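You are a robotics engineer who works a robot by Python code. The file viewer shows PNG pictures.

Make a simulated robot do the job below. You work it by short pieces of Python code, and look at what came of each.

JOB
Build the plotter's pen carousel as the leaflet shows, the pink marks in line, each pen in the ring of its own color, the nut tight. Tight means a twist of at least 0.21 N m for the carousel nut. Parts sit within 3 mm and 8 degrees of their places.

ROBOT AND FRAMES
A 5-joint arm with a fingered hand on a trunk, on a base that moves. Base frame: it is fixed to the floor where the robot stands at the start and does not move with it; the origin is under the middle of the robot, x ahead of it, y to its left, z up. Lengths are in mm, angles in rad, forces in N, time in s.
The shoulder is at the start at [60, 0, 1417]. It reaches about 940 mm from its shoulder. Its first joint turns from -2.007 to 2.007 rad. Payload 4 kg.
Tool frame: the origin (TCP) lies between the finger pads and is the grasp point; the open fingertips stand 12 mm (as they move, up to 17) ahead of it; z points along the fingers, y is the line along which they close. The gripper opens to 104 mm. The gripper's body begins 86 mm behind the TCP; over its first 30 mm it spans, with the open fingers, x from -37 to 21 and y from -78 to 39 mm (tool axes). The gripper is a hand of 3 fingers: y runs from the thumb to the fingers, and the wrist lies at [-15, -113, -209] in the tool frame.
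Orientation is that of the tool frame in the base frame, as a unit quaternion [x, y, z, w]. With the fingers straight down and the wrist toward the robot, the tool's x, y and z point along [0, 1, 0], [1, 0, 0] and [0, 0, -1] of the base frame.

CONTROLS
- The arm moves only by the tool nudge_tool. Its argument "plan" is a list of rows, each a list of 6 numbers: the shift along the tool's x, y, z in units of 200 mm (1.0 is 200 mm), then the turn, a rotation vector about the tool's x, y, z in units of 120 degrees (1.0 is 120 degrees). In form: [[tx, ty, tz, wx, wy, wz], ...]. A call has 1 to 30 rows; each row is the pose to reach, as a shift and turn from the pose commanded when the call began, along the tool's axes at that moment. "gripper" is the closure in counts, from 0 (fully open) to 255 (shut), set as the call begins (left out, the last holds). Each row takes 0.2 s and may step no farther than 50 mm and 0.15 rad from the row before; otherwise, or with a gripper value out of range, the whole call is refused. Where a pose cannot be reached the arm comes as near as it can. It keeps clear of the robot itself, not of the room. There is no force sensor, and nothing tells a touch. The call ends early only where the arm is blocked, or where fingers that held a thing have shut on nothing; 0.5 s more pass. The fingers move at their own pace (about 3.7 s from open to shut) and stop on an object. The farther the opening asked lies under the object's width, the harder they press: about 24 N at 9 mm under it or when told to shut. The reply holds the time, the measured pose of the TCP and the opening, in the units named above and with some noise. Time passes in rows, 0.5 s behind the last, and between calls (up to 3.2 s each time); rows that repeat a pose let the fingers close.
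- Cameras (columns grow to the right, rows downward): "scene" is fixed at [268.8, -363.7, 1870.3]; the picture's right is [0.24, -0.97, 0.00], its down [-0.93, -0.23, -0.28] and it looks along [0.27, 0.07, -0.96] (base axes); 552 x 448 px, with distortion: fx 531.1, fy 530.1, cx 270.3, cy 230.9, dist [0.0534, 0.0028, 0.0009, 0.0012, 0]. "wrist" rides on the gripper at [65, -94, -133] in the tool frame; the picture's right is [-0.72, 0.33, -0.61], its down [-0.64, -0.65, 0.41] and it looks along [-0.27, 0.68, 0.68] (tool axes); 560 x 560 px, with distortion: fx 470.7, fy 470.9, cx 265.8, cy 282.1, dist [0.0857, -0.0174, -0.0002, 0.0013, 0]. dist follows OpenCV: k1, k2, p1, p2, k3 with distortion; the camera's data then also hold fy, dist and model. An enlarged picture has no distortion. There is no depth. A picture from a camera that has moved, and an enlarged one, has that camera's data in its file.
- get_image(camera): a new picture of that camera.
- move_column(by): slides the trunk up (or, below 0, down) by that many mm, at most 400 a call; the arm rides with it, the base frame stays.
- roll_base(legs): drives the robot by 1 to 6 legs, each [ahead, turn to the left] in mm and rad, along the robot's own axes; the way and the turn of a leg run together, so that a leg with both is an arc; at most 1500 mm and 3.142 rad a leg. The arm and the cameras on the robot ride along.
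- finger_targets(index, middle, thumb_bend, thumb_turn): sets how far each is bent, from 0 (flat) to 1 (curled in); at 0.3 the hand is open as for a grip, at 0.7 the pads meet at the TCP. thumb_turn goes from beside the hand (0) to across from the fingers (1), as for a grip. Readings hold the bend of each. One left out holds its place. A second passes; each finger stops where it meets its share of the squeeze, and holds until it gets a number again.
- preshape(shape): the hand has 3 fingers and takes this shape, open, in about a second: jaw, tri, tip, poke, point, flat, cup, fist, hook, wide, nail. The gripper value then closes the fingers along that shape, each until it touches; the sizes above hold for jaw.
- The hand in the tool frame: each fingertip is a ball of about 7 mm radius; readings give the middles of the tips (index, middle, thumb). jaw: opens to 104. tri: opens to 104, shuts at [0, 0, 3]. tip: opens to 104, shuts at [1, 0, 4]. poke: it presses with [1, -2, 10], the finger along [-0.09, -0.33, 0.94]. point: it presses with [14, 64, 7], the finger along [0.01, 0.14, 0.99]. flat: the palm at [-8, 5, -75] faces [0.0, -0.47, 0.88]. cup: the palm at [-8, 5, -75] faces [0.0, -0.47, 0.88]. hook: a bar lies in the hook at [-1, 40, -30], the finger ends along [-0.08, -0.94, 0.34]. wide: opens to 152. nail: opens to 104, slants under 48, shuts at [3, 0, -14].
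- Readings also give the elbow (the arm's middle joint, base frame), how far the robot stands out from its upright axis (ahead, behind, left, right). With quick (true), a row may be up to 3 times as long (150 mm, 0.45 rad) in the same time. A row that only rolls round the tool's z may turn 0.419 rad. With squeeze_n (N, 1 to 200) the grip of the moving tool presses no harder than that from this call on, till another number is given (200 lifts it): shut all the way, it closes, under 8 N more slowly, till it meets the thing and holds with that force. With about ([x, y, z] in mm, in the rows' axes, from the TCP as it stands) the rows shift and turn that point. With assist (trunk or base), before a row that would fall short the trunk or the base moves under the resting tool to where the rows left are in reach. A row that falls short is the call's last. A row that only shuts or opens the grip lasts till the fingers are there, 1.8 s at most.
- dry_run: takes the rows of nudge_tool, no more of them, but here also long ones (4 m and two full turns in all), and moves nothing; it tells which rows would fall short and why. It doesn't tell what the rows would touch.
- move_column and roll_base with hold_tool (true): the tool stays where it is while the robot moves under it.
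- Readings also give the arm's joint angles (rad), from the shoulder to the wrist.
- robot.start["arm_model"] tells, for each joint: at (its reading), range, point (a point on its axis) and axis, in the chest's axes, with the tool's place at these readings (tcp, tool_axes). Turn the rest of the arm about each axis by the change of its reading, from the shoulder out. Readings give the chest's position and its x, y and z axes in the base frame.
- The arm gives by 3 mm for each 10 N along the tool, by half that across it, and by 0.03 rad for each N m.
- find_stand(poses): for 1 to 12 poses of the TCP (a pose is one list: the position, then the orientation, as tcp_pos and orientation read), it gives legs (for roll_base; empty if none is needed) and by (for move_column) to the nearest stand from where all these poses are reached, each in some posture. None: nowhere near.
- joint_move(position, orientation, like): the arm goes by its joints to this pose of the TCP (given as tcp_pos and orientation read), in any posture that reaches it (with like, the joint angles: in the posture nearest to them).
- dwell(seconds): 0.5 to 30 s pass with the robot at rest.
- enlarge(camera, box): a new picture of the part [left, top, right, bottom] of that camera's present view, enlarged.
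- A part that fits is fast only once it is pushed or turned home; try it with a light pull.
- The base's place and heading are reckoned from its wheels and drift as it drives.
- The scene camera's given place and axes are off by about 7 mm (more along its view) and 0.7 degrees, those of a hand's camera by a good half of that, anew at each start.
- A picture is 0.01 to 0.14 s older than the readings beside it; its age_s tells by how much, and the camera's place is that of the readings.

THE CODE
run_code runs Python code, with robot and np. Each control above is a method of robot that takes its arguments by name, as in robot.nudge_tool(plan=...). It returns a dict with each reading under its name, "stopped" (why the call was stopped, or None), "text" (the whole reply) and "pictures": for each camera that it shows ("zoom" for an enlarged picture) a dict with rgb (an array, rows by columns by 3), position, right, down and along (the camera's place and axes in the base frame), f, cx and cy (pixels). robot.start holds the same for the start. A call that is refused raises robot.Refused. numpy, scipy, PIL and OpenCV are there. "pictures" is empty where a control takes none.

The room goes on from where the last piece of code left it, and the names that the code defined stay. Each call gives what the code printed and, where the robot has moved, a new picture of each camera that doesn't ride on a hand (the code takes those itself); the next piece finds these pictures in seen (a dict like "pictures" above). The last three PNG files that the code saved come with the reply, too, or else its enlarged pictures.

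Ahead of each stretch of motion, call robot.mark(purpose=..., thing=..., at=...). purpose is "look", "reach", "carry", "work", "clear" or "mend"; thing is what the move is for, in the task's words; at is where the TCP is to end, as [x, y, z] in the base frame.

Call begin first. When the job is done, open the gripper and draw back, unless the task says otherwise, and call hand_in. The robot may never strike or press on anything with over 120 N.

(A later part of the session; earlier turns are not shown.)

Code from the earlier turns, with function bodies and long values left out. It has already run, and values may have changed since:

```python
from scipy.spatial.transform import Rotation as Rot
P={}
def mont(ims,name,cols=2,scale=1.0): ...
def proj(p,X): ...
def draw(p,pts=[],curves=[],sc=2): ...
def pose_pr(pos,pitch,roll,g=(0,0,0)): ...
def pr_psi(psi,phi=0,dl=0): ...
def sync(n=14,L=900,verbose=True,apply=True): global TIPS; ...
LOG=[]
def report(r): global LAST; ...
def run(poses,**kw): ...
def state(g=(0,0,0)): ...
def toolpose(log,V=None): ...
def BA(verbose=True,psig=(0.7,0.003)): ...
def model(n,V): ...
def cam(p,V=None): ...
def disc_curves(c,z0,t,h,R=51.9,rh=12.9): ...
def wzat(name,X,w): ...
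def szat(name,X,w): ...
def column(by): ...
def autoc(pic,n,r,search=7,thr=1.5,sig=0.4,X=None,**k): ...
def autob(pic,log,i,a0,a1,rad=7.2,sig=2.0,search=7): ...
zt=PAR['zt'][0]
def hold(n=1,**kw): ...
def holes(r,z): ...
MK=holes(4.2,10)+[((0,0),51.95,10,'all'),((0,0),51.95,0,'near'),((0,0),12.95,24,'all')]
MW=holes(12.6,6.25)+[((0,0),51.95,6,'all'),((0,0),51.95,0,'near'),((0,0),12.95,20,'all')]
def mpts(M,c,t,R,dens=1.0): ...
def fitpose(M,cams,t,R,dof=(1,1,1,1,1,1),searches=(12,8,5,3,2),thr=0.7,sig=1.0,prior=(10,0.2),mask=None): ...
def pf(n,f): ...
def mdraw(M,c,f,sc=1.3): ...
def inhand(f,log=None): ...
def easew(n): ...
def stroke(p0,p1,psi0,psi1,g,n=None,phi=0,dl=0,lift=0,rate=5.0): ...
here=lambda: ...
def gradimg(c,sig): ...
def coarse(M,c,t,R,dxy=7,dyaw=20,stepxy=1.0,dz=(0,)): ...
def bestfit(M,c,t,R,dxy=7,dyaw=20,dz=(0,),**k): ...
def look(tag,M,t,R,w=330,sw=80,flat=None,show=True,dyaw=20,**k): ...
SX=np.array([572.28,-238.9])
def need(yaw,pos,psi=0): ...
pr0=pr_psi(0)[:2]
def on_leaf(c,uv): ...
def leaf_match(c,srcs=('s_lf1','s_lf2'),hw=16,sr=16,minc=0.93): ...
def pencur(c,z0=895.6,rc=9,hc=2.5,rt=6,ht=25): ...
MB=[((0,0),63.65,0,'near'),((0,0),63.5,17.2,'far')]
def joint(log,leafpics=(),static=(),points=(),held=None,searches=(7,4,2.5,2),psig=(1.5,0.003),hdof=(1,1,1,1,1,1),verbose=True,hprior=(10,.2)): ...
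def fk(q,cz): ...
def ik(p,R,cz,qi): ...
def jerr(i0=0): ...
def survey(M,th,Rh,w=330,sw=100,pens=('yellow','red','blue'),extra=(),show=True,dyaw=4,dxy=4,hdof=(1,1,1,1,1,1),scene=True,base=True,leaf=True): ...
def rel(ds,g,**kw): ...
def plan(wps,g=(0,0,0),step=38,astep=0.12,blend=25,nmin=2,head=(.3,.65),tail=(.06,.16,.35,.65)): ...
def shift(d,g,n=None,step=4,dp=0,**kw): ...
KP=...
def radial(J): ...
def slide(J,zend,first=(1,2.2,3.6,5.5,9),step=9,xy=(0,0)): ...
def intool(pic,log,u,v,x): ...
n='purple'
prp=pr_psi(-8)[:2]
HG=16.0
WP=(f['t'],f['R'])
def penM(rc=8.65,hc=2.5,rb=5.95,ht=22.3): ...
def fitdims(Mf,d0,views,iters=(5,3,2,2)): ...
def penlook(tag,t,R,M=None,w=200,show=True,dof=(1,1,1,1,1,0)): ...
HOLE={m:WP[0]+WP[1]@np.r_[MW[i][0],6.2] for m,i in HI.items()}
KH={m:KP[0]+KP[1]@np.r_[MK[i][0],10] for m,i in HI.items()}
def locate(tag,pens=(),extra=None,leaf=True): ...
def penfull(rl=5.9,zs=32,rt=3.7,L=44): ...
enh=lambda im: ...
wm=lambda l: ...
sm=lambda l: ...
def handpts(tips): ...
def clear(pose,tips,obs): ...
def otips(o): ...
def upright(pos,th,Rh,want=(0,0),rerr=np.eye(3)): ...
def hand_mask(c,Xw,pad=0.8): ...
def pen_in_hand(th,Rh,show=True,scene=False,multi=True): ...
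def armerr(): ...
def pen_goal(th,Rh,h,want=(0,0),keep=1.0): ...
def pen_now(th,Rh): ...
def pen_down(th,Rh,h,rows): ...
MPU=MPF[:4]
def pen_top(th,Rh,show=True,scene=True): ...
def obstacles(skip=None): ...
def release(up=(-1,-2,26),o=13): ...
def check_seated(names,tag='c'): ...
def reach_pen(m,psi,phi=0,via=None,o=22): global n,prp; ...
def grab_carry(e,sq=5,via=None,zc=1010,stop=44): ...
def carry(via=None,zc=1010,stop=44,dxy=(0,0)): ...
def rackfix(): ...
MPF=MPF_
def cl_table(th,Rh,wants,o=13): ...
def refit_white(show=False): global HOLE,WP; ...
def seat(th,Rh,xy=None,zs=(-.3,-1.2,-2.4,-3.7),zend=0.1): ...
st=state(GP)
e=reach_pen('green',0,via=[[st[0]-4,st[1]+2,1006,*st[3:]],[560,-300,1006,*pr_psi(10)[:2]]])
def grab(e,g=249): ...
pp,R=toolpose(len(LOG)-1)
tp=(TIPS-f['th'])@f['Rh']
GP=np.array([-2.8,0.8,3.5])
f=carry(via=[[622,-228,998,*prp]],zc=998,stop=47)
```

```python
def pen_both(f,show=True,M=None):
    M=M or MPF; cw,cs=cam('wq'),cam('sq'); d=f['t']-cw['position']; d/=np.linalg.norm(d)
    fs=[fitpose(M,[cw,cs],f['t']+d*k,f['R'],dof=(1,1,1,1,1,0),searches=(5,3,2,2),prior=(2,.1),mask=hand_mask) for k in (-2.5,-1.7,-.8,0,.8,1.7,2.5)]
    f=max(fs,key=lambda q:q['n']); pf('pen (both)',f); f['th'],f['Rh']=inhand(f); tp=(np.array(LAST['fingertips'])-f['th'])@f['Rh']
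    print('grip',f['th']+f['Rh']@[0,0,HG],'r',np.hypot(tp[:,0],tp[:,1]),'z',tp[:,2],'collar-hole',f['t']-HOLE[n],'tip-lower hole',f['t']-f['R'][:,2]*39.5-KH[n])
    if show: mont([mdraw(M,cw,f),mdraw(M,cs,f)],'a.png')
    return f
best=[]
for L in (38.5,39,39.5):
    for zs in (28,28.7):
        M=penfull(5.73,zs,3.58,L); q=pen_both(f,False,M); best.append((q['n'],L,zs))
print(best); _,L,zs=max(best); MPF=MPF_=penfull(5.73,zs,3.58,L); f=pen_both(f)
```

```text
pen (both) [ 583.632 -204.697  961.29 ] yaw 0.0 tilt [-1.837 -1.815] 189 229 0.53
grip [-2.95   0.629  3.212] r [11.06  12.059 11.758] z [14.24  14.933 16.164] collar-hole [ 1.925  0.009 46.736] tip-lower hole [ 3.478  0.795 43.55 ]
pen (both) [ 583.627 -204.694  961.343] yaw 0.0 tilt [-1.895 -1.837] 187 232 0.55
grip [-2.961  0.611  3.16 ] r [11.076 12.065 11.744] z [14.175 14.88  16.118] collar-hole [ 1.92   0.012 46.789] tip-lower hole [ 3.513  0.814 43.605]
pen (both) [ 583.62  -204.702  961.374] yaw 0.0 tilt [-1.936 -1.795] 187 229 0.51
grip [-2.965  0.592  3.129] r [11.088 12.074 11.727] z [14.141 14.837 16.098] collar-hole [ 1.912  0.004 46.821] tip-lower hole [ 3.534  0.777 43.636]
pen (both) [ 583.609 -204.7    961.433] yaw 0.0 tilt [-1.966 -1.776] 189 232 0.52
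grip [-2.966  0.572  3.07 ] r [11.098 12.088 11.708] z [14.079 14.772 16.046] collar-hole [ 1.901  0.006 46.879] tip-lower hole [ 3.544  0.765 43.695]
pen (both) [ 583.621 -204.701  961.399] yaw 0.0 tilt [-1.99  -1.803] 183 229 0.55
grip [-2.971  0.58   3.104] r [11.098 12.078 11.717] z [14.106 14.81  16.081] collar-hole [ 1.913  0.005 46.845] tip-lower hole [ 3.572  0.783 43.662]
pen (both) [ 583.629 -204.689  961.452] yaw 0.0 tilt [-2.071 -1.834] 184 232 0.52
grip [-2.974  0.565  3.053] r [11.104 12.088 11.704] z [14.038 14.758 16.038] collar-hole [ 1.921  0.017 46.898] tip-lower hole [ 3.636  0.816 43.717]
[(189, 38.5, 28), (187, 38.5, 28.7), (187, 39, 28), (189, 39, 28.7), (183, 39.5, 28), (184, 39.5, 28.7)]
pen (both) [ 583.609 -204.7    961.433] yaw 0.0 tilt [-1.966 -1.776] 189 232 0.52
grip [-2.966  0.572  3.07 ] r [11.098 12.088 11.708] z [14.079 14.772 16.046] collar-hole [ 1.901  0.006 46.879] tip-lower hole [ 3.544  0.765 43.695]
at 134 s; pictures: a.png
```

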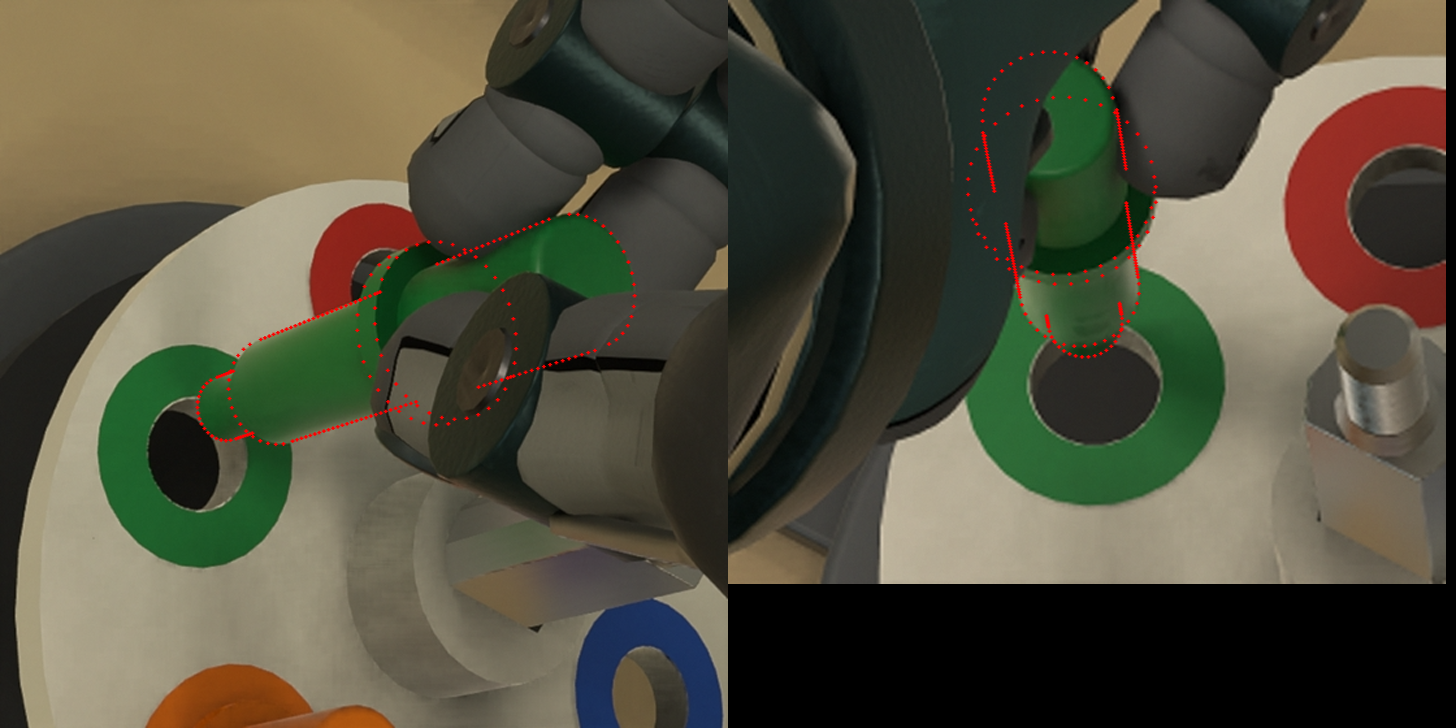

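```python
th,Rh=f['th'],f['Rh']
def insert(th,Rh,h=6,ess=(0.2,0.75,0.2),want=(0,0)):
    y=upright(HOLE[n],th,Rh,want); mid=(HOLE[n][:2]+KH[n][:2])/2+np.radians(want)*18; st=state(th)
    g=np.r_[mid-ess[:2],0,y]; z0=st[2]; zs=[z0-1.5]+[HOLE[n][2]-ess[2]+q for q in (43,39.5,35.5,31,26,19,12,7.5) if q>h+1]+[HOLE[n][2]-ess[2]+h]
    path=[]
    for i,z in enumerate(zs):
        q=min(1,(i+1)/3); x=st+(g-st)*q; x[2]=z; path.append(pose_pr(x[:3],x[3],x[4],th)[:2])
    cl=[round(clear(p_,np.array(LAST['fingertips']),obstacles(n)).min(),1) for p_ in path]; print(cl); assert min(cl)>0.8
    r=run(path); return after(th,Rh)
def after(th,Rh,scene=True):
    refit_white(); locate('q',pens=(),extra=[(MW,*WP),(MK[6:8],*KP),(MB,np.r_[SX,zt],np.eye(3))]); pen_now(th,Rh); return pen_top(th,Rh,scene=scene)
f=insert(th,Rh)
```

```text
[np.float64(15.0), np.float64(15.2), np.float64(14.9), np.float64(13.1), np.float64(11.8), np.float64(11.5), np.float64(11.5), np.float64(11.4), np.float64(8.7), np.float64(8.0)]
t 136.8 stopped None tcp [ 581.  -203.   938.4] err [-0.894 -0.863 -0.909] rot [-0.14  -0.111  0.013] open 6.1 bend [0.7, 0.69, 0.66, 1.0] tips [[6.1, 7.1, 4.5], [-11.6, 9.0, 4.5], [0.8, -11.5, 2.2]] chest [-0.5, 0.3, 1243.0]
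white [ 571.674 -239.299  908.4  ] yaw 166.68 tilt [0.077 0.058] 369 393 0.27
true-cmd [-0.587  0.325  0.453] +- [0.04 0.06 0.11] rot [-0.018 -0.097 -0.048] meas-cmd [-0.894 -0.863 -0.909] inl 562 571
predicted collar-hole [ 0.853 -0.546  6.253] tip-lower hole [-0.547 -0.676  3.026]
top [ 580.367 -205.016  920.834] yaw 3.44 tilt [2.465 0.511] 62 70 0.45
in-hand shift [-0.251 -0.378 -0.011] collar-hole [ 0.413 -0.657  6.281] tip-lower hole [-2.753 -1.127  3.092]
at 137 s; pictures: scene, a.png
```

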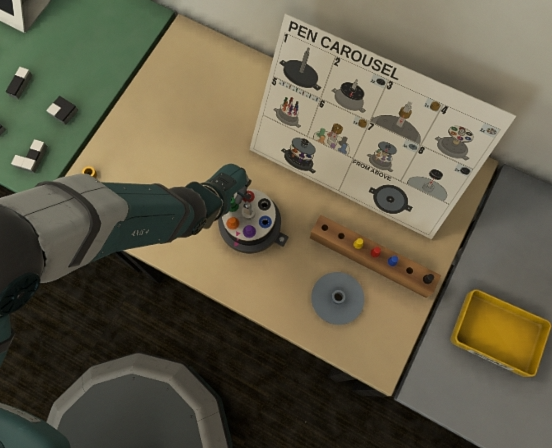

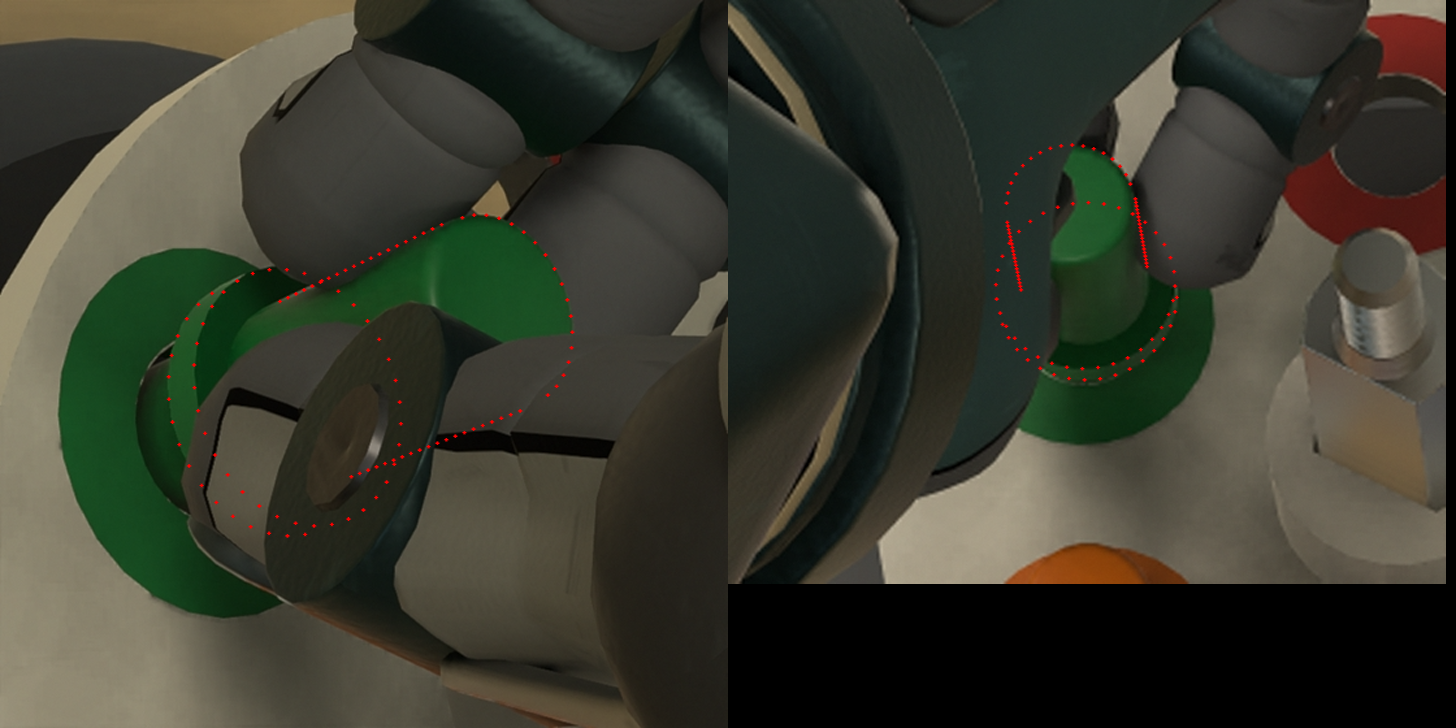

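```python
def refit_black():
    global KP,KH
    c=cam('s_k'); X0=np.r_[44.6,0,10.3]; uv=proj(c,KP[0]+KP[1]@X0)[0]
    tipX=KP[0]+KP[1]@np.r_[50.5,0,10.3]; return uv,proj(c,tipX)[0]
wzat('tmp',KH[n]+[0,0,10],170); c=cam('tmp')
tri_=lambda Pq,z:[Pq[0]+np.array([[50.4,0,z],[41.7,5,z],[41.7,-5,z],[50.4,0,z]])@Pq[1].T]
mont([enh(mdraw(MPF,c,f)),draw(cam('s_k'),curves=tri_(KP,10.3)+tri_(WP,6.3),sc=1.6)],'a.png')
```

```text
at 137 s; pictures: a.png
```

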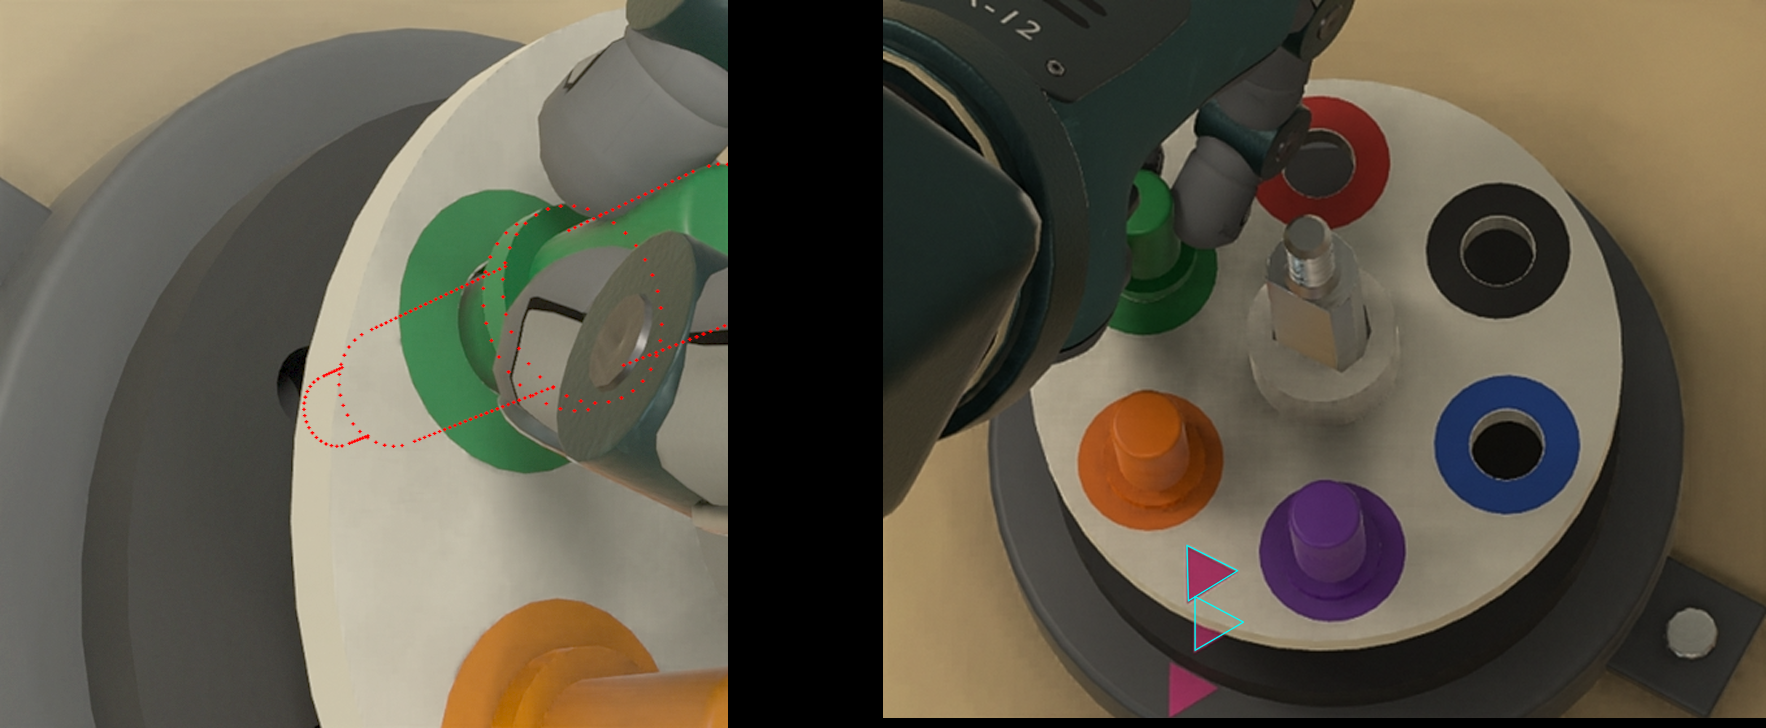

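```python
f=pen_both(f,False,MPU); th,Rh=f['th'],f['Rh']
r=seat(th,Rh,zs=(-.4,-1),zend=4.3)
f=after(th,Rh)
```

```text
pen (both) [ 580.366 -205.015  920.834] yaw 3.44 tilt [2.469 0.508] 62 70 0.45
grip [-2.851  0.823  3.049] r [10.928 12.011 12.87 ] z [14.519 14.882 16.521] collar-hole [ 0.412 -0.657  6.28 ] tip-lower hole [-2.757 -1.124  3.092]
seat corr [1.055 0.774] [-2.11   2.286] 1.980134108574089
t 137.6 stopped None tcp [ 581.5 -201.7  936.8] err [-0.733 -0.163 -0.581] rot [ 0.103 -0.096 -0.185] open 5.9 bend [0.7, 0.69, 0.67, 1.0] tips [[6.1, 7.1, 4.5], [-11.6, 9.0, 4.5], [0.8, -11.5, 2.2]] chest [-0.5, 0.3, 1243.0]
white [ 571.894 -239.344  908.4  ] yaw 165.59 tilt [0.078 0.056] 364 389 0.27
true-cmd [-0.424  0.143  0.584] +- [0.05 0.07 0.11] rot [ 0.16  -0.038 -0.216] meas-cmd [-0.733 -0.163 -0.581] inl 559 562
predicted collar-hole [0.721 0.202 4.423] tip-lower hole [ 0.094 -0.     1.197]
top [ 581.442 -204.599  919.018] yaw 1.38 tilt [0.169 0.711] 62 66 0.43
in-hand shift [-0.261 -0.019 -0.037] collar-hole [ 0.608 -0.033  4.464] tip-lower hole [-0.095 -0.848  1.24 ]
at 138 s; pictures: scene, a.png
```

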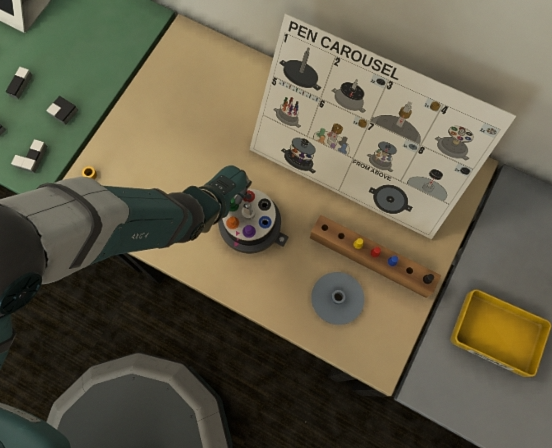

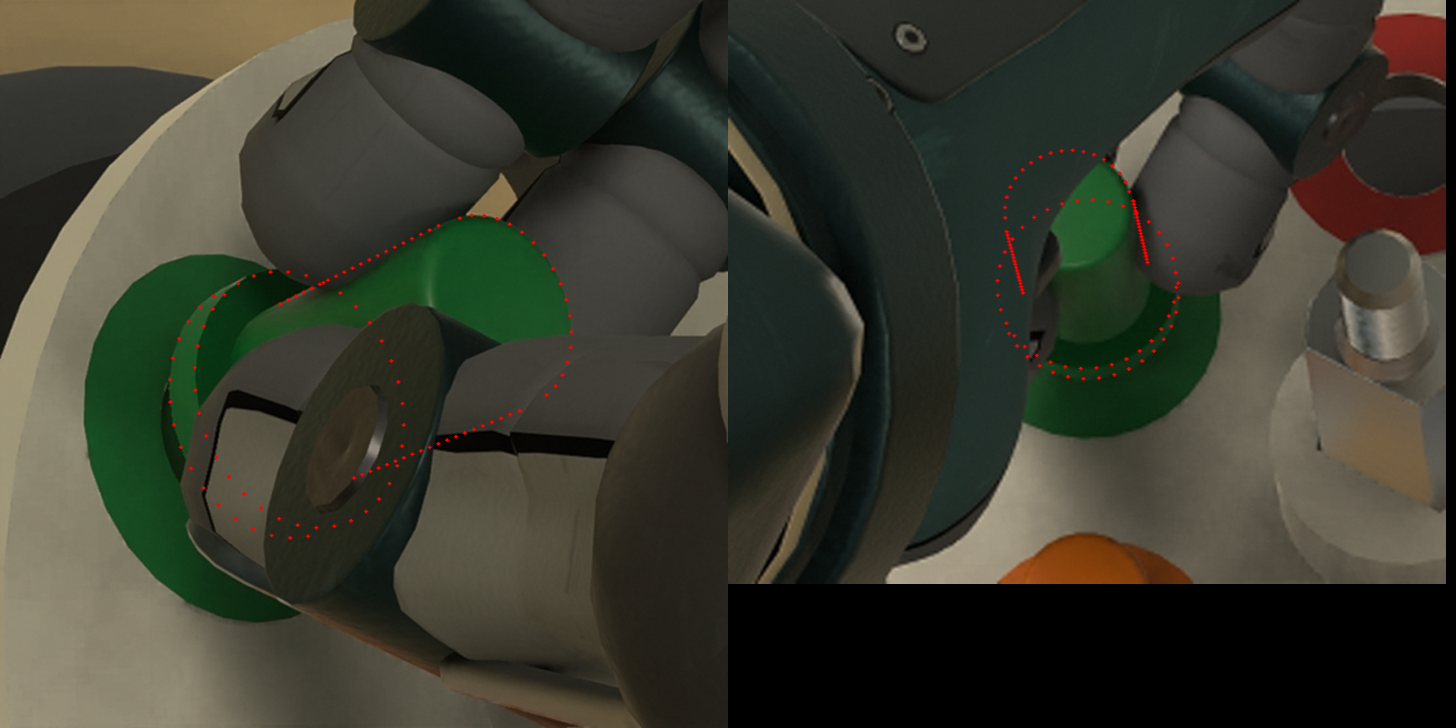

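```python
th,Rh=f['th'],f['Rh']
r=rel([[0,.3,-.8,0,.3],[0,.3,-1.9,0,.3],[0,.3,-3.2,0,.3],[0,.3,-4.4,0,.3]],th)
f=after(th,Rh)
```

```text
t 138.9 stopped None tcp [ 582.5 -201.   933. ] err [0.277 0.295 0.009] rot [-0.069 -0.023  0.206] open 6.0 bend [0.7, 0.69, 0.67, 1.0] tips [[6.1, 7.1, 4.5], [-11.6, 9.0, 4.5], [0.3, -10.8, 2.3]] chest [-0.5, 0.3, 1243.0]
white [ 572.163 -239.03   908.4  ] yaw 165.05 tilt [0.079 0.055] 358 386 0.25
true-cmd [0.341 1.305 1.177] +- [0.05 0.07 0.12] rot [0.064 0.04  0.087] meas-cmd [0.277 0.295 0.009] inl 519 521
predicted collar-hole [0.766 1.169 0.663] tip-lower hole [ 0.657  0.633 -2.561]
top [ 582.233 -203.921  915.12 ] yaw 1.45 tilt [0.592 1.827] 60 63 0.44
in-hand shift [-0.685  0.303  0.112] collar-hole [0.8   0.419 0.566] tip-lower hole [ 0.404 -0.939 -2.638]
at 139 s; pictures: scene, a.png
```

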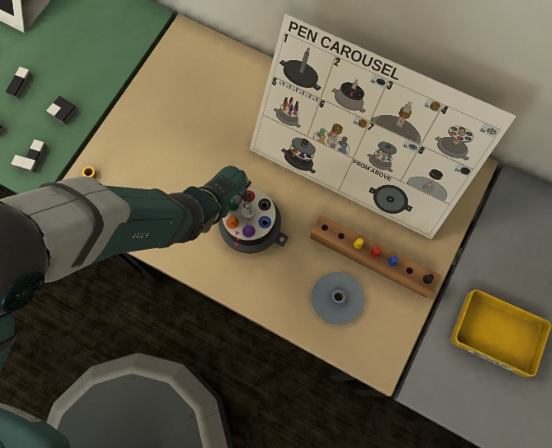

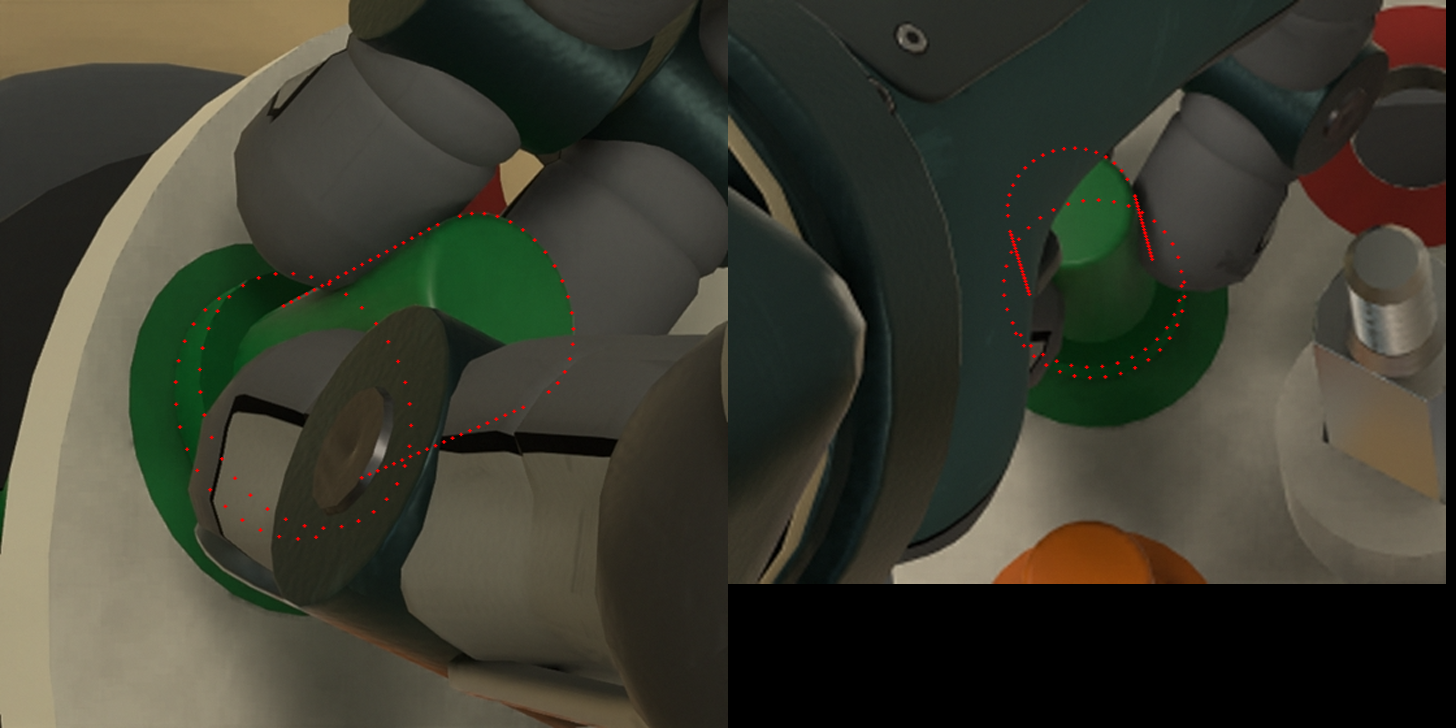

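```python
r=release(up=(0,0,30)); check_seated(['green','orange'])
GP=np.array([-2.3,1.2,3.5]); st=state(GP)
e=reach_pen('red',3,via=[[st[0],st[1]+2,1006,*st[3:]],[578,-300,1006,*pr0]])
```

```text
[np.float64(0.9), np.float64(0.9), np.float64(2.1), np.float64(9.7), np.float64(13.9)]
t 140.7 stopped None tcp [ 581.5 -201.6  962.1] err [-0.723 -0.305 -0.891] rot [-0.069 -0.023  0.206] open 13.5 bend [0.65, 0.65, 0.65, 1.0] tips [[6.3, 14.5, 4.3], [-10.8, 13.1, 3.5], [-0.2, -14.5, 2.2]] chest [-0.7, 0.3, 1243.0]
true-cmd [-0.685  1.011  0.03 ] +- [0.06 0.08 0.17] rot [0.045 0.005 0.12 ] meas-cmd [-0.723 -0.305 -0.891] inl 501 501
green collar-hole [0.065 1.228 1.854] tilt [-1.467  1.333] 71 81
orange collar-hole [ 0.05  -0.626  0.227] tilt [-0.371  1.039] 91 107
[np.float64(19.1), np.float64(23.8), np.float64(27.2), np.float64(25.5), np.float64(44.6), np.float64(70.9), np.float64(94.7), np.float64(68.0), np.float64(49.3), np.float64(41.6), np.float64(25.0), np.float64(9.0), np.float64(5.1), np.float64(5.1), np.float64(5.1)]
t 144.1 stopped None tcp [ 559.1 -490.2  916.4] err [ 0.653  1.011 -0.306] rot [0.058 0.142 0.157] open 22.7 bend [0.61, 0.61, 0.61, 1.0] tips [[5.4, 18.0, 3.3], [-11.1, 18.4, 3.8], [-0.1, -17.8, 3.1]] chest [-0.6, 0.2, 1243.0]
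true-cmd [ 0.237  2.56  -0.029] +- [0.05 0.11 0.15] rot [0.031 0.163 0.2  ] meas-cmd [ 0.653  1.011 -0.306] inl 253 259
correction [ 0.464 -1.459  0.029] in tool [-0.765  1.326 -0.001]
at 144 s; pictures: scene, a.png
```

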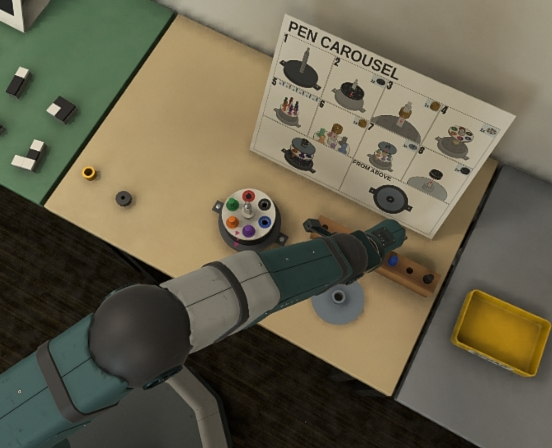

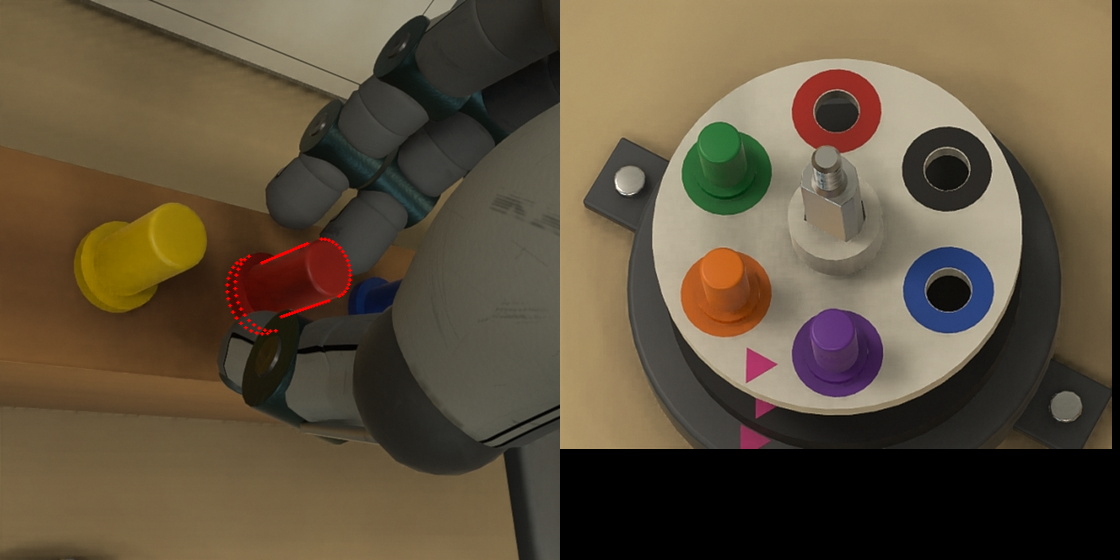

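```python
refit_white(); P['s_k3']=P['s_k']
grab(e,250)
GP=np.array([-2.8,0.8,3.5])
f=carry(zc=1002,stop=47); f=pen_both(f)
def check_both(names,spic):
    for m in names:
        wzat('wc',HOLE[m]+[0,0,10],150); f=max((fitpose(MPU,[cam('wc'),cam(spic)],HOLE[m]+[0,0,z],np.eye(3),dof=(1,1,1,1,1,0),searches=(8,5,3,2),prior=(1,.05)) for z in(0,1.5,3)),key=lambda q:q['n']); print(m,'collar-hole',f['t']-HOLE[m],'tilt',f['tilt'],f['n'],f['N'])
check_both(['green'],'s_k3')
```

```text
white [ 572.225 -238.983  908.4  ] yaw 164.93 tilt [0.079 0.055] 443 465 0.26
t 145.4 stopped None tcp [ 560.1 -493.3  914.9] err [ 1.187 -0.629 -1.835] rot [-0.093  0.201  0.215] open 6.3 bend [0.69, 0.68, 0.67, 1.0] tips [[5.5, 9.1, 4.3], [-10.9, 10.0, 3.5], [0.5, -9.8, 1.9]] chest [-0.5, 0.2, 1243.0]
Traceback (most recent call last):
  File "code87", line 3, in <module>
    grab(e,250)
    ~~~~^^^^^^^
  File "code79", line 4, in grab
    assert tp[2,1]<-9.8 and abs(tp[0,1]-tp[1,1])<3 and tp[0,1]-tp[2,1]<23
           ^^^^^^^^^^^^^^^^^^^^^^^^^^^^^^^^^^^^^^^^^^^^^^^^^^^^^^^^^^^^^^
AssertionError
at 145 s; pictures: scene, 567_zoom.png
```

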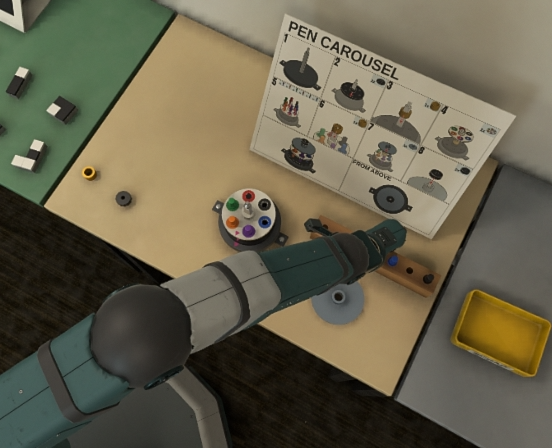

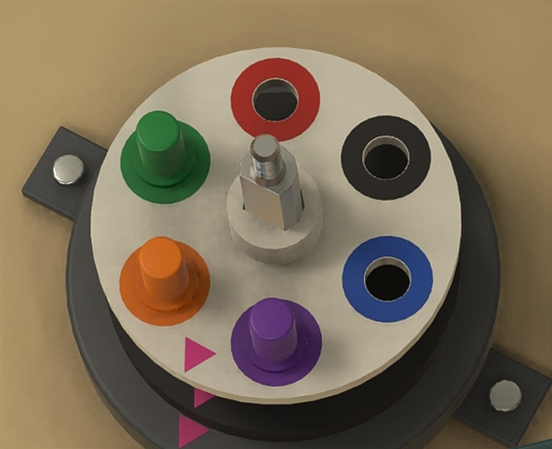

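```python
def grab(e,g=250):
    r=rel([e]*4,GP,gripper=g,squeeze_n=8); tp=np.array(r['fingertips'])
    assert abs(tp[0,1]-tp[1,1])<3 and 18<tp[:2,1].mean()-tp[2,1]<23
GP=np.array([-2.6,1.6,3.5])
f=carry(zc=1002,stop=47); f=pen_both(f)
def check_both(names,spic):
    ims=[]
    for m in names:
        wzat('wc',HOLE[m]+[0,0,10],150); f=max((fitpose(MPU,[cam('wc'),cam(spic)],HOLE[m]+[0,0,z],np.eye(3),dof=(1,1,1,1,1,0),searches=(8,5,3,2),prior=(1,.05)) for z in(0,1.5,3)),key=lambda q:q['n']); print(m,'collar-hole',f['t']-HOLE[m],'tilt',f['tilt'],f['n'],f['N']); ims.append(enh(P['wc']['rgb']))
    mont(ims,'b.png',cols=min(3,len(ims)))
check_both(['green'],'s_k3')
```

```text
hand [8, 12, 29, 54, 69, 73, 76, 84, 99, 92, 68, 47, 30, 26, 23, 19, 18, 17]
pen [21, 21, 21, 24, 21, 26, 26, 47, 73, 90, 66, 42, 22, 18, 16, 17, 17, 17]
t 149.3 stopped None tcp [ 605.8 -227.3  982.7] err [-0.599  0.003  1.705] rot [-0.057 -0.075  0.04 ] open 6.3 bend [0.7, 0.69, 0.67, 1.0] tips [[7.4, 7.6, 2.4], [-10.5, 9.1, 4.2], [0.8, -9.5, 1.9]] chest [-0.4, 0.2, 1243.0]
true-cmd [1.263 0.344 1.067] +- [0.05 0.04 0.12] rot [ 0.069 -0.105 -0.046] meas-cmd [-0.599  0.003  1.705] inl 477 477
pen (wrist) [ 607.997 -229.978  963.111] yaw -0.02 tilt [ 1.77  -1.647] 121 133 0.43
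grip [-2.841  2.011  3.077] r [11.681 10.488 12.119] z [16.354 15.576 16.515]
collar-hole [ 1.075 -0.248 48.567] tip-lower hole [-0.164  0.649 45.387]
pen (both) [ 607.762 -229.608  963.725] yaw -0.02 tilt [ 1.744 -1.557] 206 249 0.45
grip [-2.581  1.644  2.452] r [11.621 10.967 11.659] z [15.765 14.963 15.935] collar-hole [ 0.84   0.122 49.181] tip-lower hole [-0.381  0.957 45.999]
green collar-hole [0.518 0.414 0.023] tilt [-0.307  0.411] 187 207
at 149 s; pictures: scene, a.png, b.png
```

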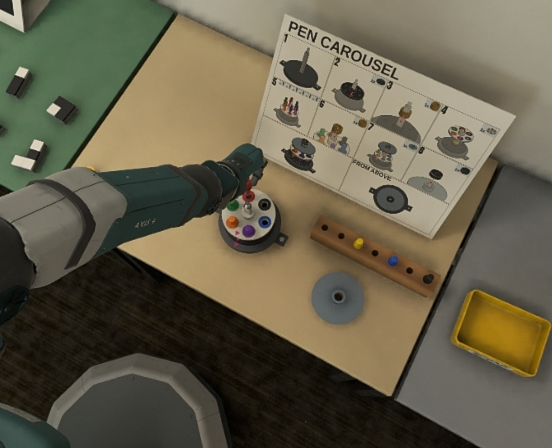

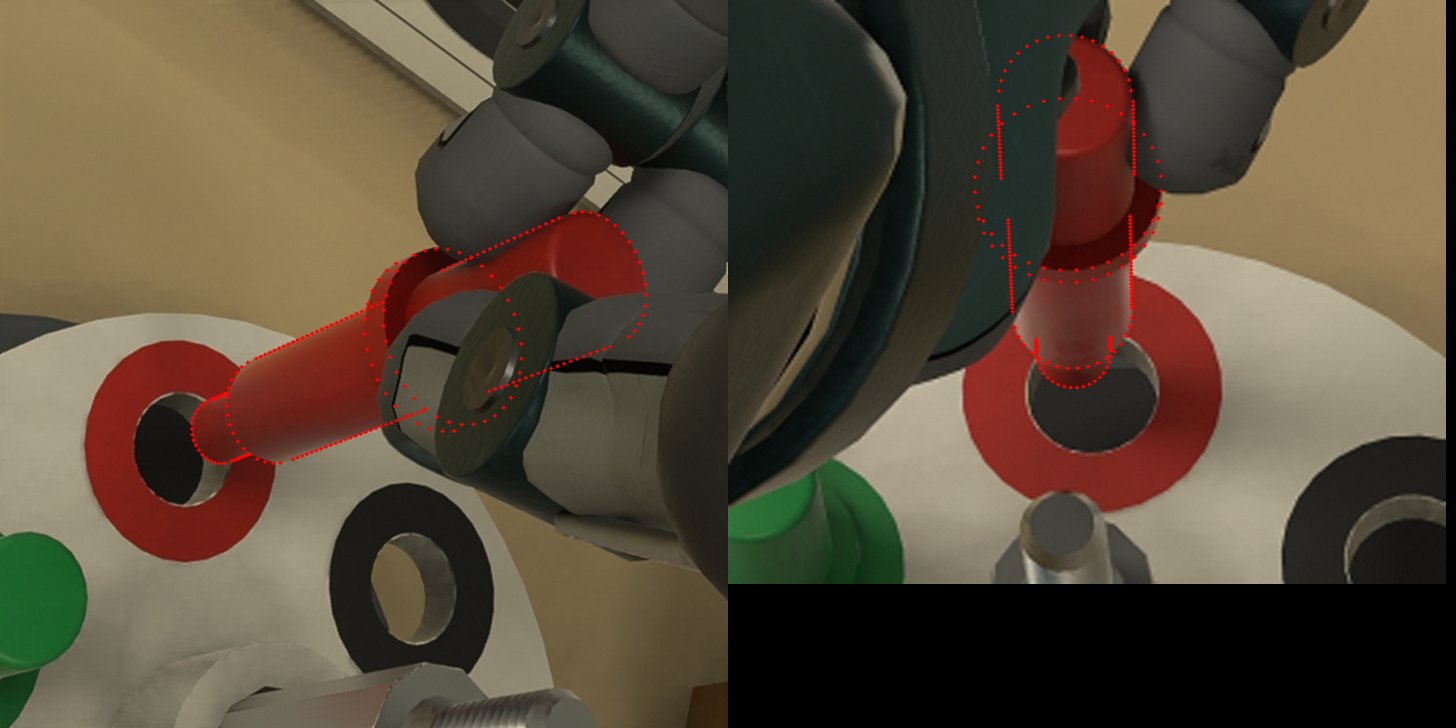

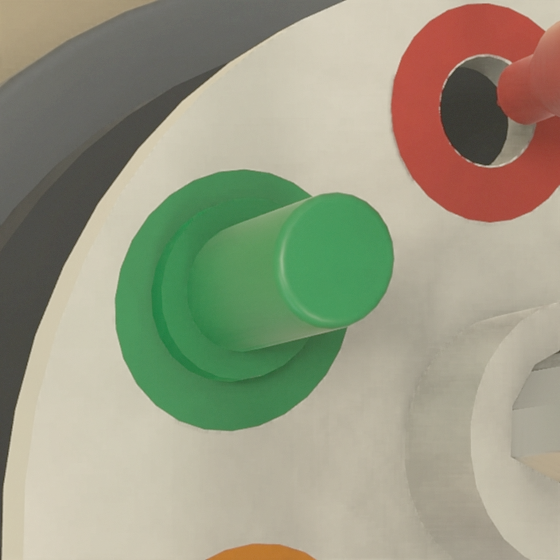

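```python
th,Rh=f['th'],f['Rh']; cl_table(th,Rh,[(0,0)])
f=insert(th,Rh,h=5.5,ess=(0.5,0.6,0.4))
```

```text
(0, 0) [140.644  -4.72 ]
   0 [ 6.9 10.3  8.6 43.3 26.6  4. ] [ 6.7 10.6  5.3 40.8 22.8  1.2]
   4 [ 7.3 10.3 10.1 44.4 28.3  5.9] [ 6.8 10.6  6.4 41.9 24.4  2.8]
   10 [ 8.  10.4 12.8 46.4 31.1  8.8] [ 7.2 10.6  9.3 43.8 27.4  5.4]
   15 [ 9.2 10.6 16.1 48.4 33.9 11.3] [ 7.7 10.6 12.8 45.4 29.9  7.7]
   20 [10.6 11.  19.8 50.5 36.6 13.9] [ 8.5 10.7 16.8 47.1 32.3 10.1]
   30 [13.9 12.3 28.2 54.7 42.  20.6] [10.6 11.2 25.6 50.7 37.3 17.4]
[np.float64(16.8), np.float64(15.3), np.float64(14.0), np.float64(12.9), np.float64(11.8), np.float64(11.1), np.float64(9.6), np.float64(7.8), np.float64(7.1), np.float64(6.6)]
t 151.8 stopped None tcp [ 608.  -226.8  938.8] err [2.274 0.275 0.91 ] rot [ 0.114  0.057 -0.252] open 5.3 bend [0.7, 0.69, 0.68, 1.0] tips [[6.4, 8.0, 3.3], [-10.8, 9.2, 3.2], [0.1, -9.2, 3.6]] chest [-0.5, 0.3, 1243.0]
white [ 572.267 -238.859  908.4  ] yaw 165.55 tilt [0.078 0.056] 339 380 0.3
true-cmd [1.298 1.326 1.212] +- [0.05 0.07 0.13] rot [ 0.214  0.095 -0.045] meas-cmd [2.274 0.275 0.91 ] inl 449 450
predicted collar-hole [0.835 0.415 6.299] tip-lower hole [0.691 0.822 3.084]
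top [ 607.199 -229.07   920.884] yaw 0.76 tilt [1.128 0.949] 53 68 0.4
in-hand shift [-0.41  -0.38  -0.035] collar-hole [0.337 0.162 6.34 ] tip-lower hole [-0.519 -0.232  3.138]
at 152 s; pictures: scene, a.png
```

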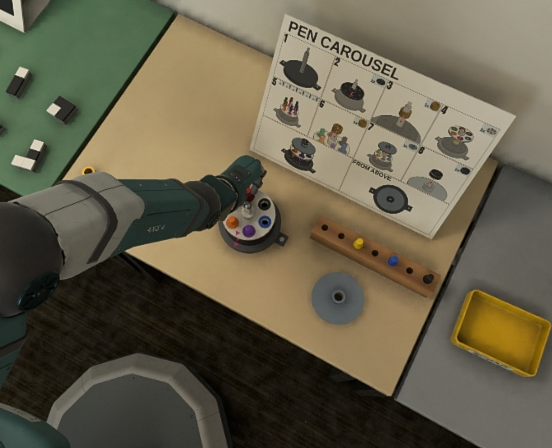

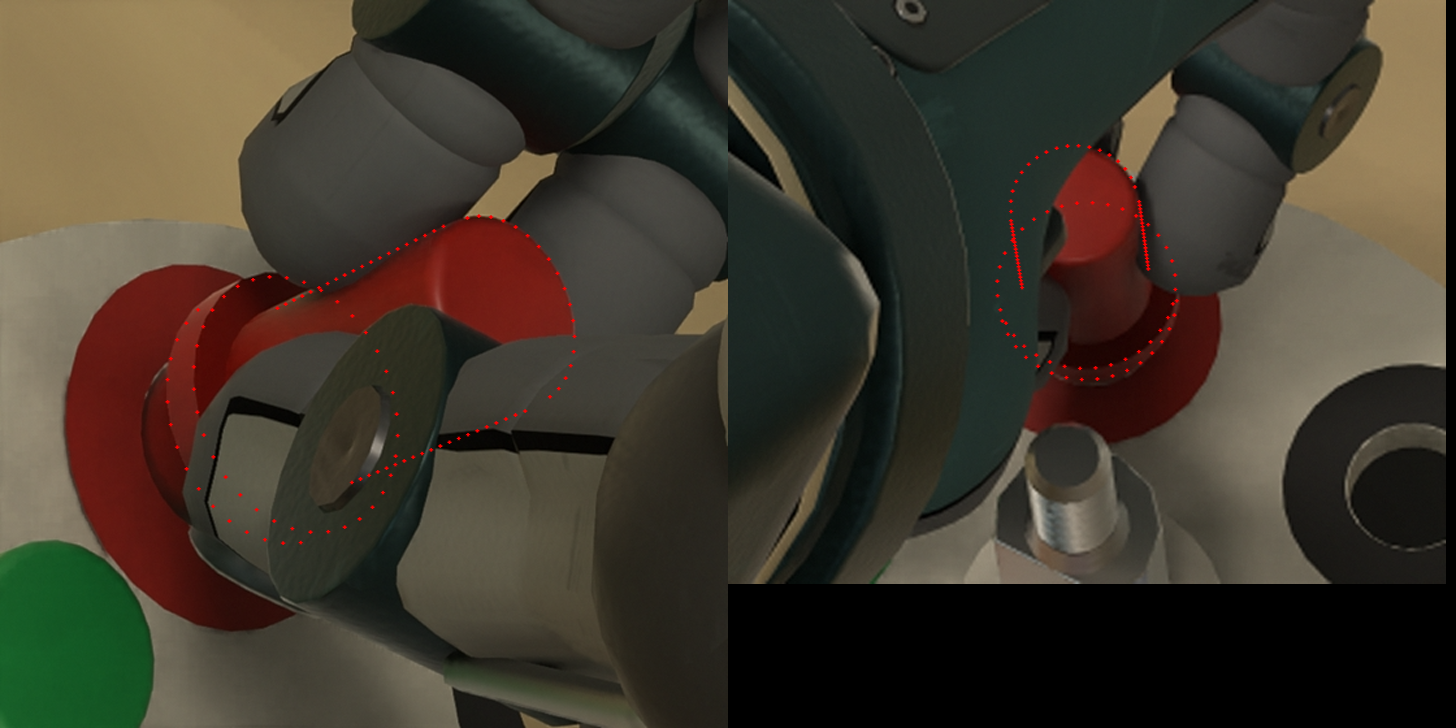

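```python
def blendR(A,B,q): return Rot.from_rotvec(q*Rot.from_matrix(B@A.T).as_rotvec()).as_matrix()@A
th,Rh=f['th'],blendR(Rh,f['Rh'],.75)
r=seat(th,Rh,zs=(-.8,-1.9,-3,-4.4))
f=after(th,Rh)
```

```text
seat corr [-0.258 -0.422] [-0.543  1.492] 6.2401708495711095
t 153.3 stopped None tcp [ 605.7 -226.9  931.2] err [ 0.437  0.797 -0.483] rot [-0.223 -0.129  0.269] open 5.4 bend [0.7, 0.69, 0.68, 1.0] tips [[6.4, 8.0, 3.3], [-10.8, 9.2, 3.2], [0.1, -9.2, 3.6]] chest [-0.6, 0.4, 1243.0]
white [ 572.19  -238.953  908.4  ] yaw 164.49 tilt [0.079 0.055] 309 358 0.41
true-cmd [ 0.866  0.647 -0.273] +- [0.06 0.08 0.14] rot [ 0.102 -0.292  0.305] meas-cmd [ 0.437  0.797 -0.483] inl 429 442
predicted collar-hole [-0.307 -0.238 -1.376] tip-lower hole [-0.023 -0.788 -4.59 ]
top [ 606.53  -230.071  913.527] yaw -0.19 tilt [-0.712  0.731] 64 67 0.46
in-hand shift [ 0.069 -0.14  -0.37 ] collar-hole [-0.427 -0.105 -1.016] tip-lower hole [ 0.081 -1.083 -4.225]
at 153 s; pictures: scene, a.png
```

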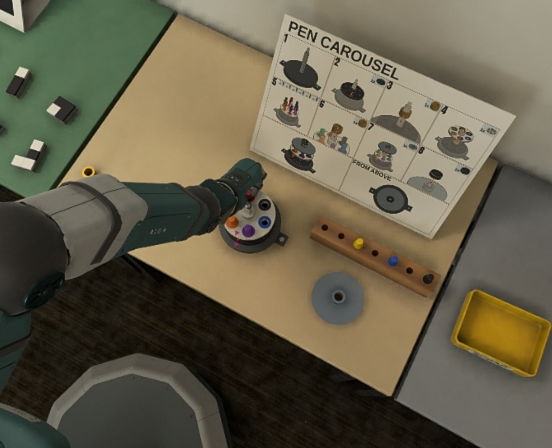

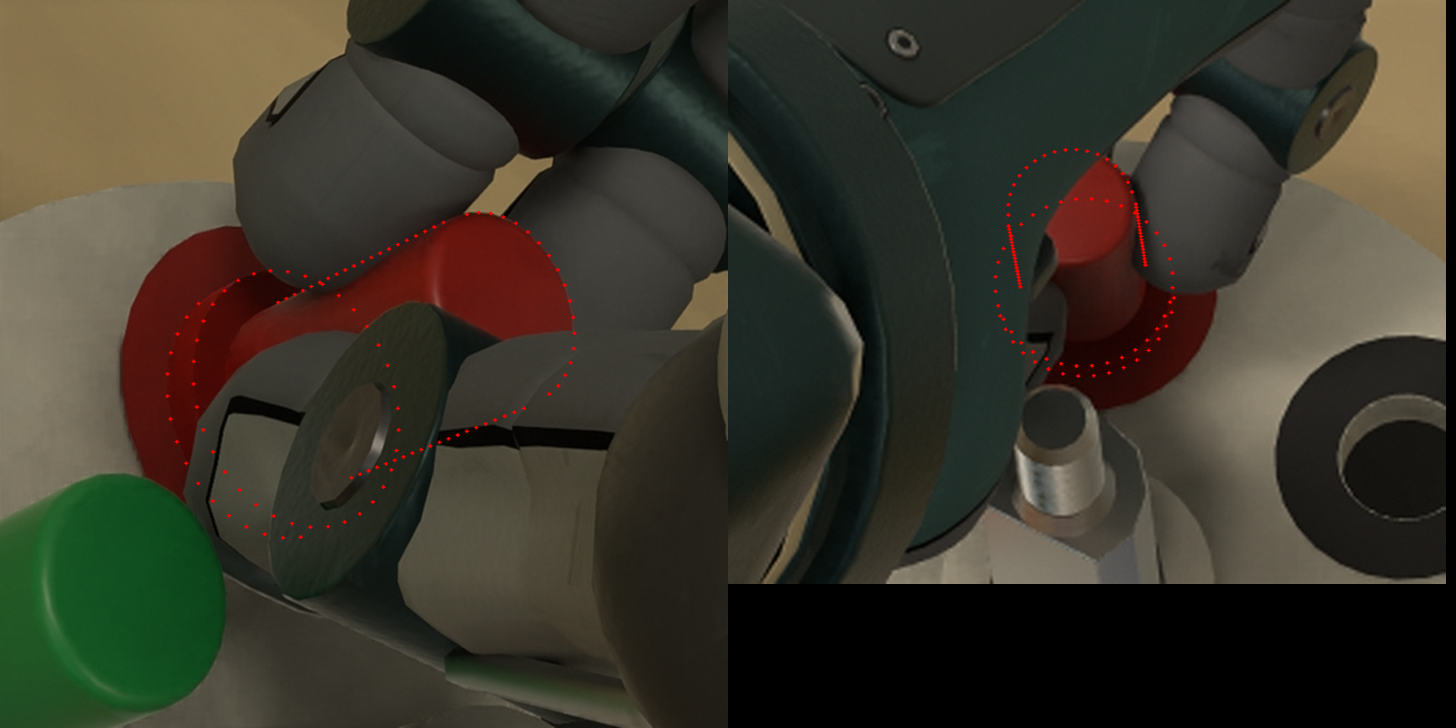

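```python
r=release(up=(3,0,30))
GP=np.array([-2.6,2,3.5]); tc=np.array([[6,9,4],[-11,9.5,4],[0.3,-9.7,2.5]])
for phi in (0,5,10,15):
    for h in (0,4,10):
        print(phi,h,' '.join('%d:%s'%(psi,clear(pose_pr(HOLE['black']+[0,0,HG+1.5+h],*pr_psi(psi,phi)[:2],GP),tc,obstacles('black'))[[0,1,6]].round(1)) for psi in (-10,0,10,20,30)))
```

```text
[np.float64(0.2), np.float64(0.2), np.float64(1.4), np.float64(8.2), np.float64(11.4)]
t 155.3 stopped None tcp [ 607.6 -227.   961.2] err [-0.656  0.698 -0.483] rot [-0.034  0.     0.152] open 14.7 bend [0.66, 0.66, 0.65, 1.0] tips [[6.3, 13.3, 3.6], [-11.1, 13.9, 3.6], [0.4, -15.5, 3.3]] chest [-0.4, 0.3, 1243.0]
0 0 -10:[-4.4 -5.2 16.3] 0:[-4.  -5.2 16.9] 10:[-3.8 -5.9 15.2] 20:[-4.3 -6.5 12.5] 30:[-5.1 -5.2  6.9]
0 4 -10:[-2.9 -4.4 16.3] 0:[-2.5 -4.4 16.9] 10:[-2.4 -5.  15.2] 20:[-2.8 -5.7 12.7] 30:[-3.1 -5.   8. ]
0 10 -10:[-0.6 -3.1 16.8] 0:[-0.3 -2.8 17.1] 10:[-0.2 -3.  15.3] 20:[-0.1 -3.9 13.5] 30:[-0.5 -4.2 10.2]
5 0 -10:[-1.9 -2.7 16.3] 0:[-1.7 -2.8 16.9] 10:[-1.8 -3.5 15.1] 20:[-2.  -4.7 12.8] 30:[-2.9 -6.3  7.5]
5 4 -10:[-0.8 -1.8 16.3] 0:[-0.6 -1.8 16.9] 10:[-0.4 -2.3 15.1] 20:[-0.3 -3.6 12.8] 30:[-1.2 -5.1  8.3]
5 10 -10:[ 1.6 -0.4 17. ] 0:[ 1.8 -0.2 17. ] 10:[ 1.8 -0.6 15.2] 20:[ 1.8 -1.3 13.4] 30:[ 1.7 -2.9 10.1]
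10 0 -10:[ 0.7  0.8 16.3] 0:[ 0.9  0.6 16.8] 10:[ 0.7 -0.3 15.1] 20:[ 0.4 -1.8 13. ] 30:[-0.2 -3.8  8.3]
10 4 -10:[ 1.6  1.5 16.3] 0:[ 1.7  1.4 16.8] 10:[ 1.7  0.8 15.1] 20:[ 1.7 -0.4 13. ] 30:[ 1.5 -2.5  8.7]
10 10 -10:[ 3.5  2.8 17.2] 0:[ 3.5  2.9 16.9] 10:[ 3.7  2.3 15.1] 20:[ 3.9  1.4 13.4] 30:[ 3.8  0.1 10.2]
15 0 -10:[ 2.9  4.4 16.3] 0:[ 3.   4.3 16.7] 10:[ 3.   3.6 15. ] 20:[ 3.   2.1 13.2] 30:[ 2.4 -0.2  9.2]
15 4 -10:[ 3.9  5.  16.3] 0:[ 3.9  4.9 16.7] 10:[ 3.9  4.3 15. ] 20:[ 3.9  3.1 13.2] 30:[3.8 1.2 9.2]
15 10 -10:[ 5.5  5.7 17.5] 0:[ 5.4  5.7 16.8] 10:[ 5.5  5.3 15. ] 20:[ 5.7  4.7 13.4] 30:[ 5.9  3.2 10.3]
at 155 s; pictures: scene
```

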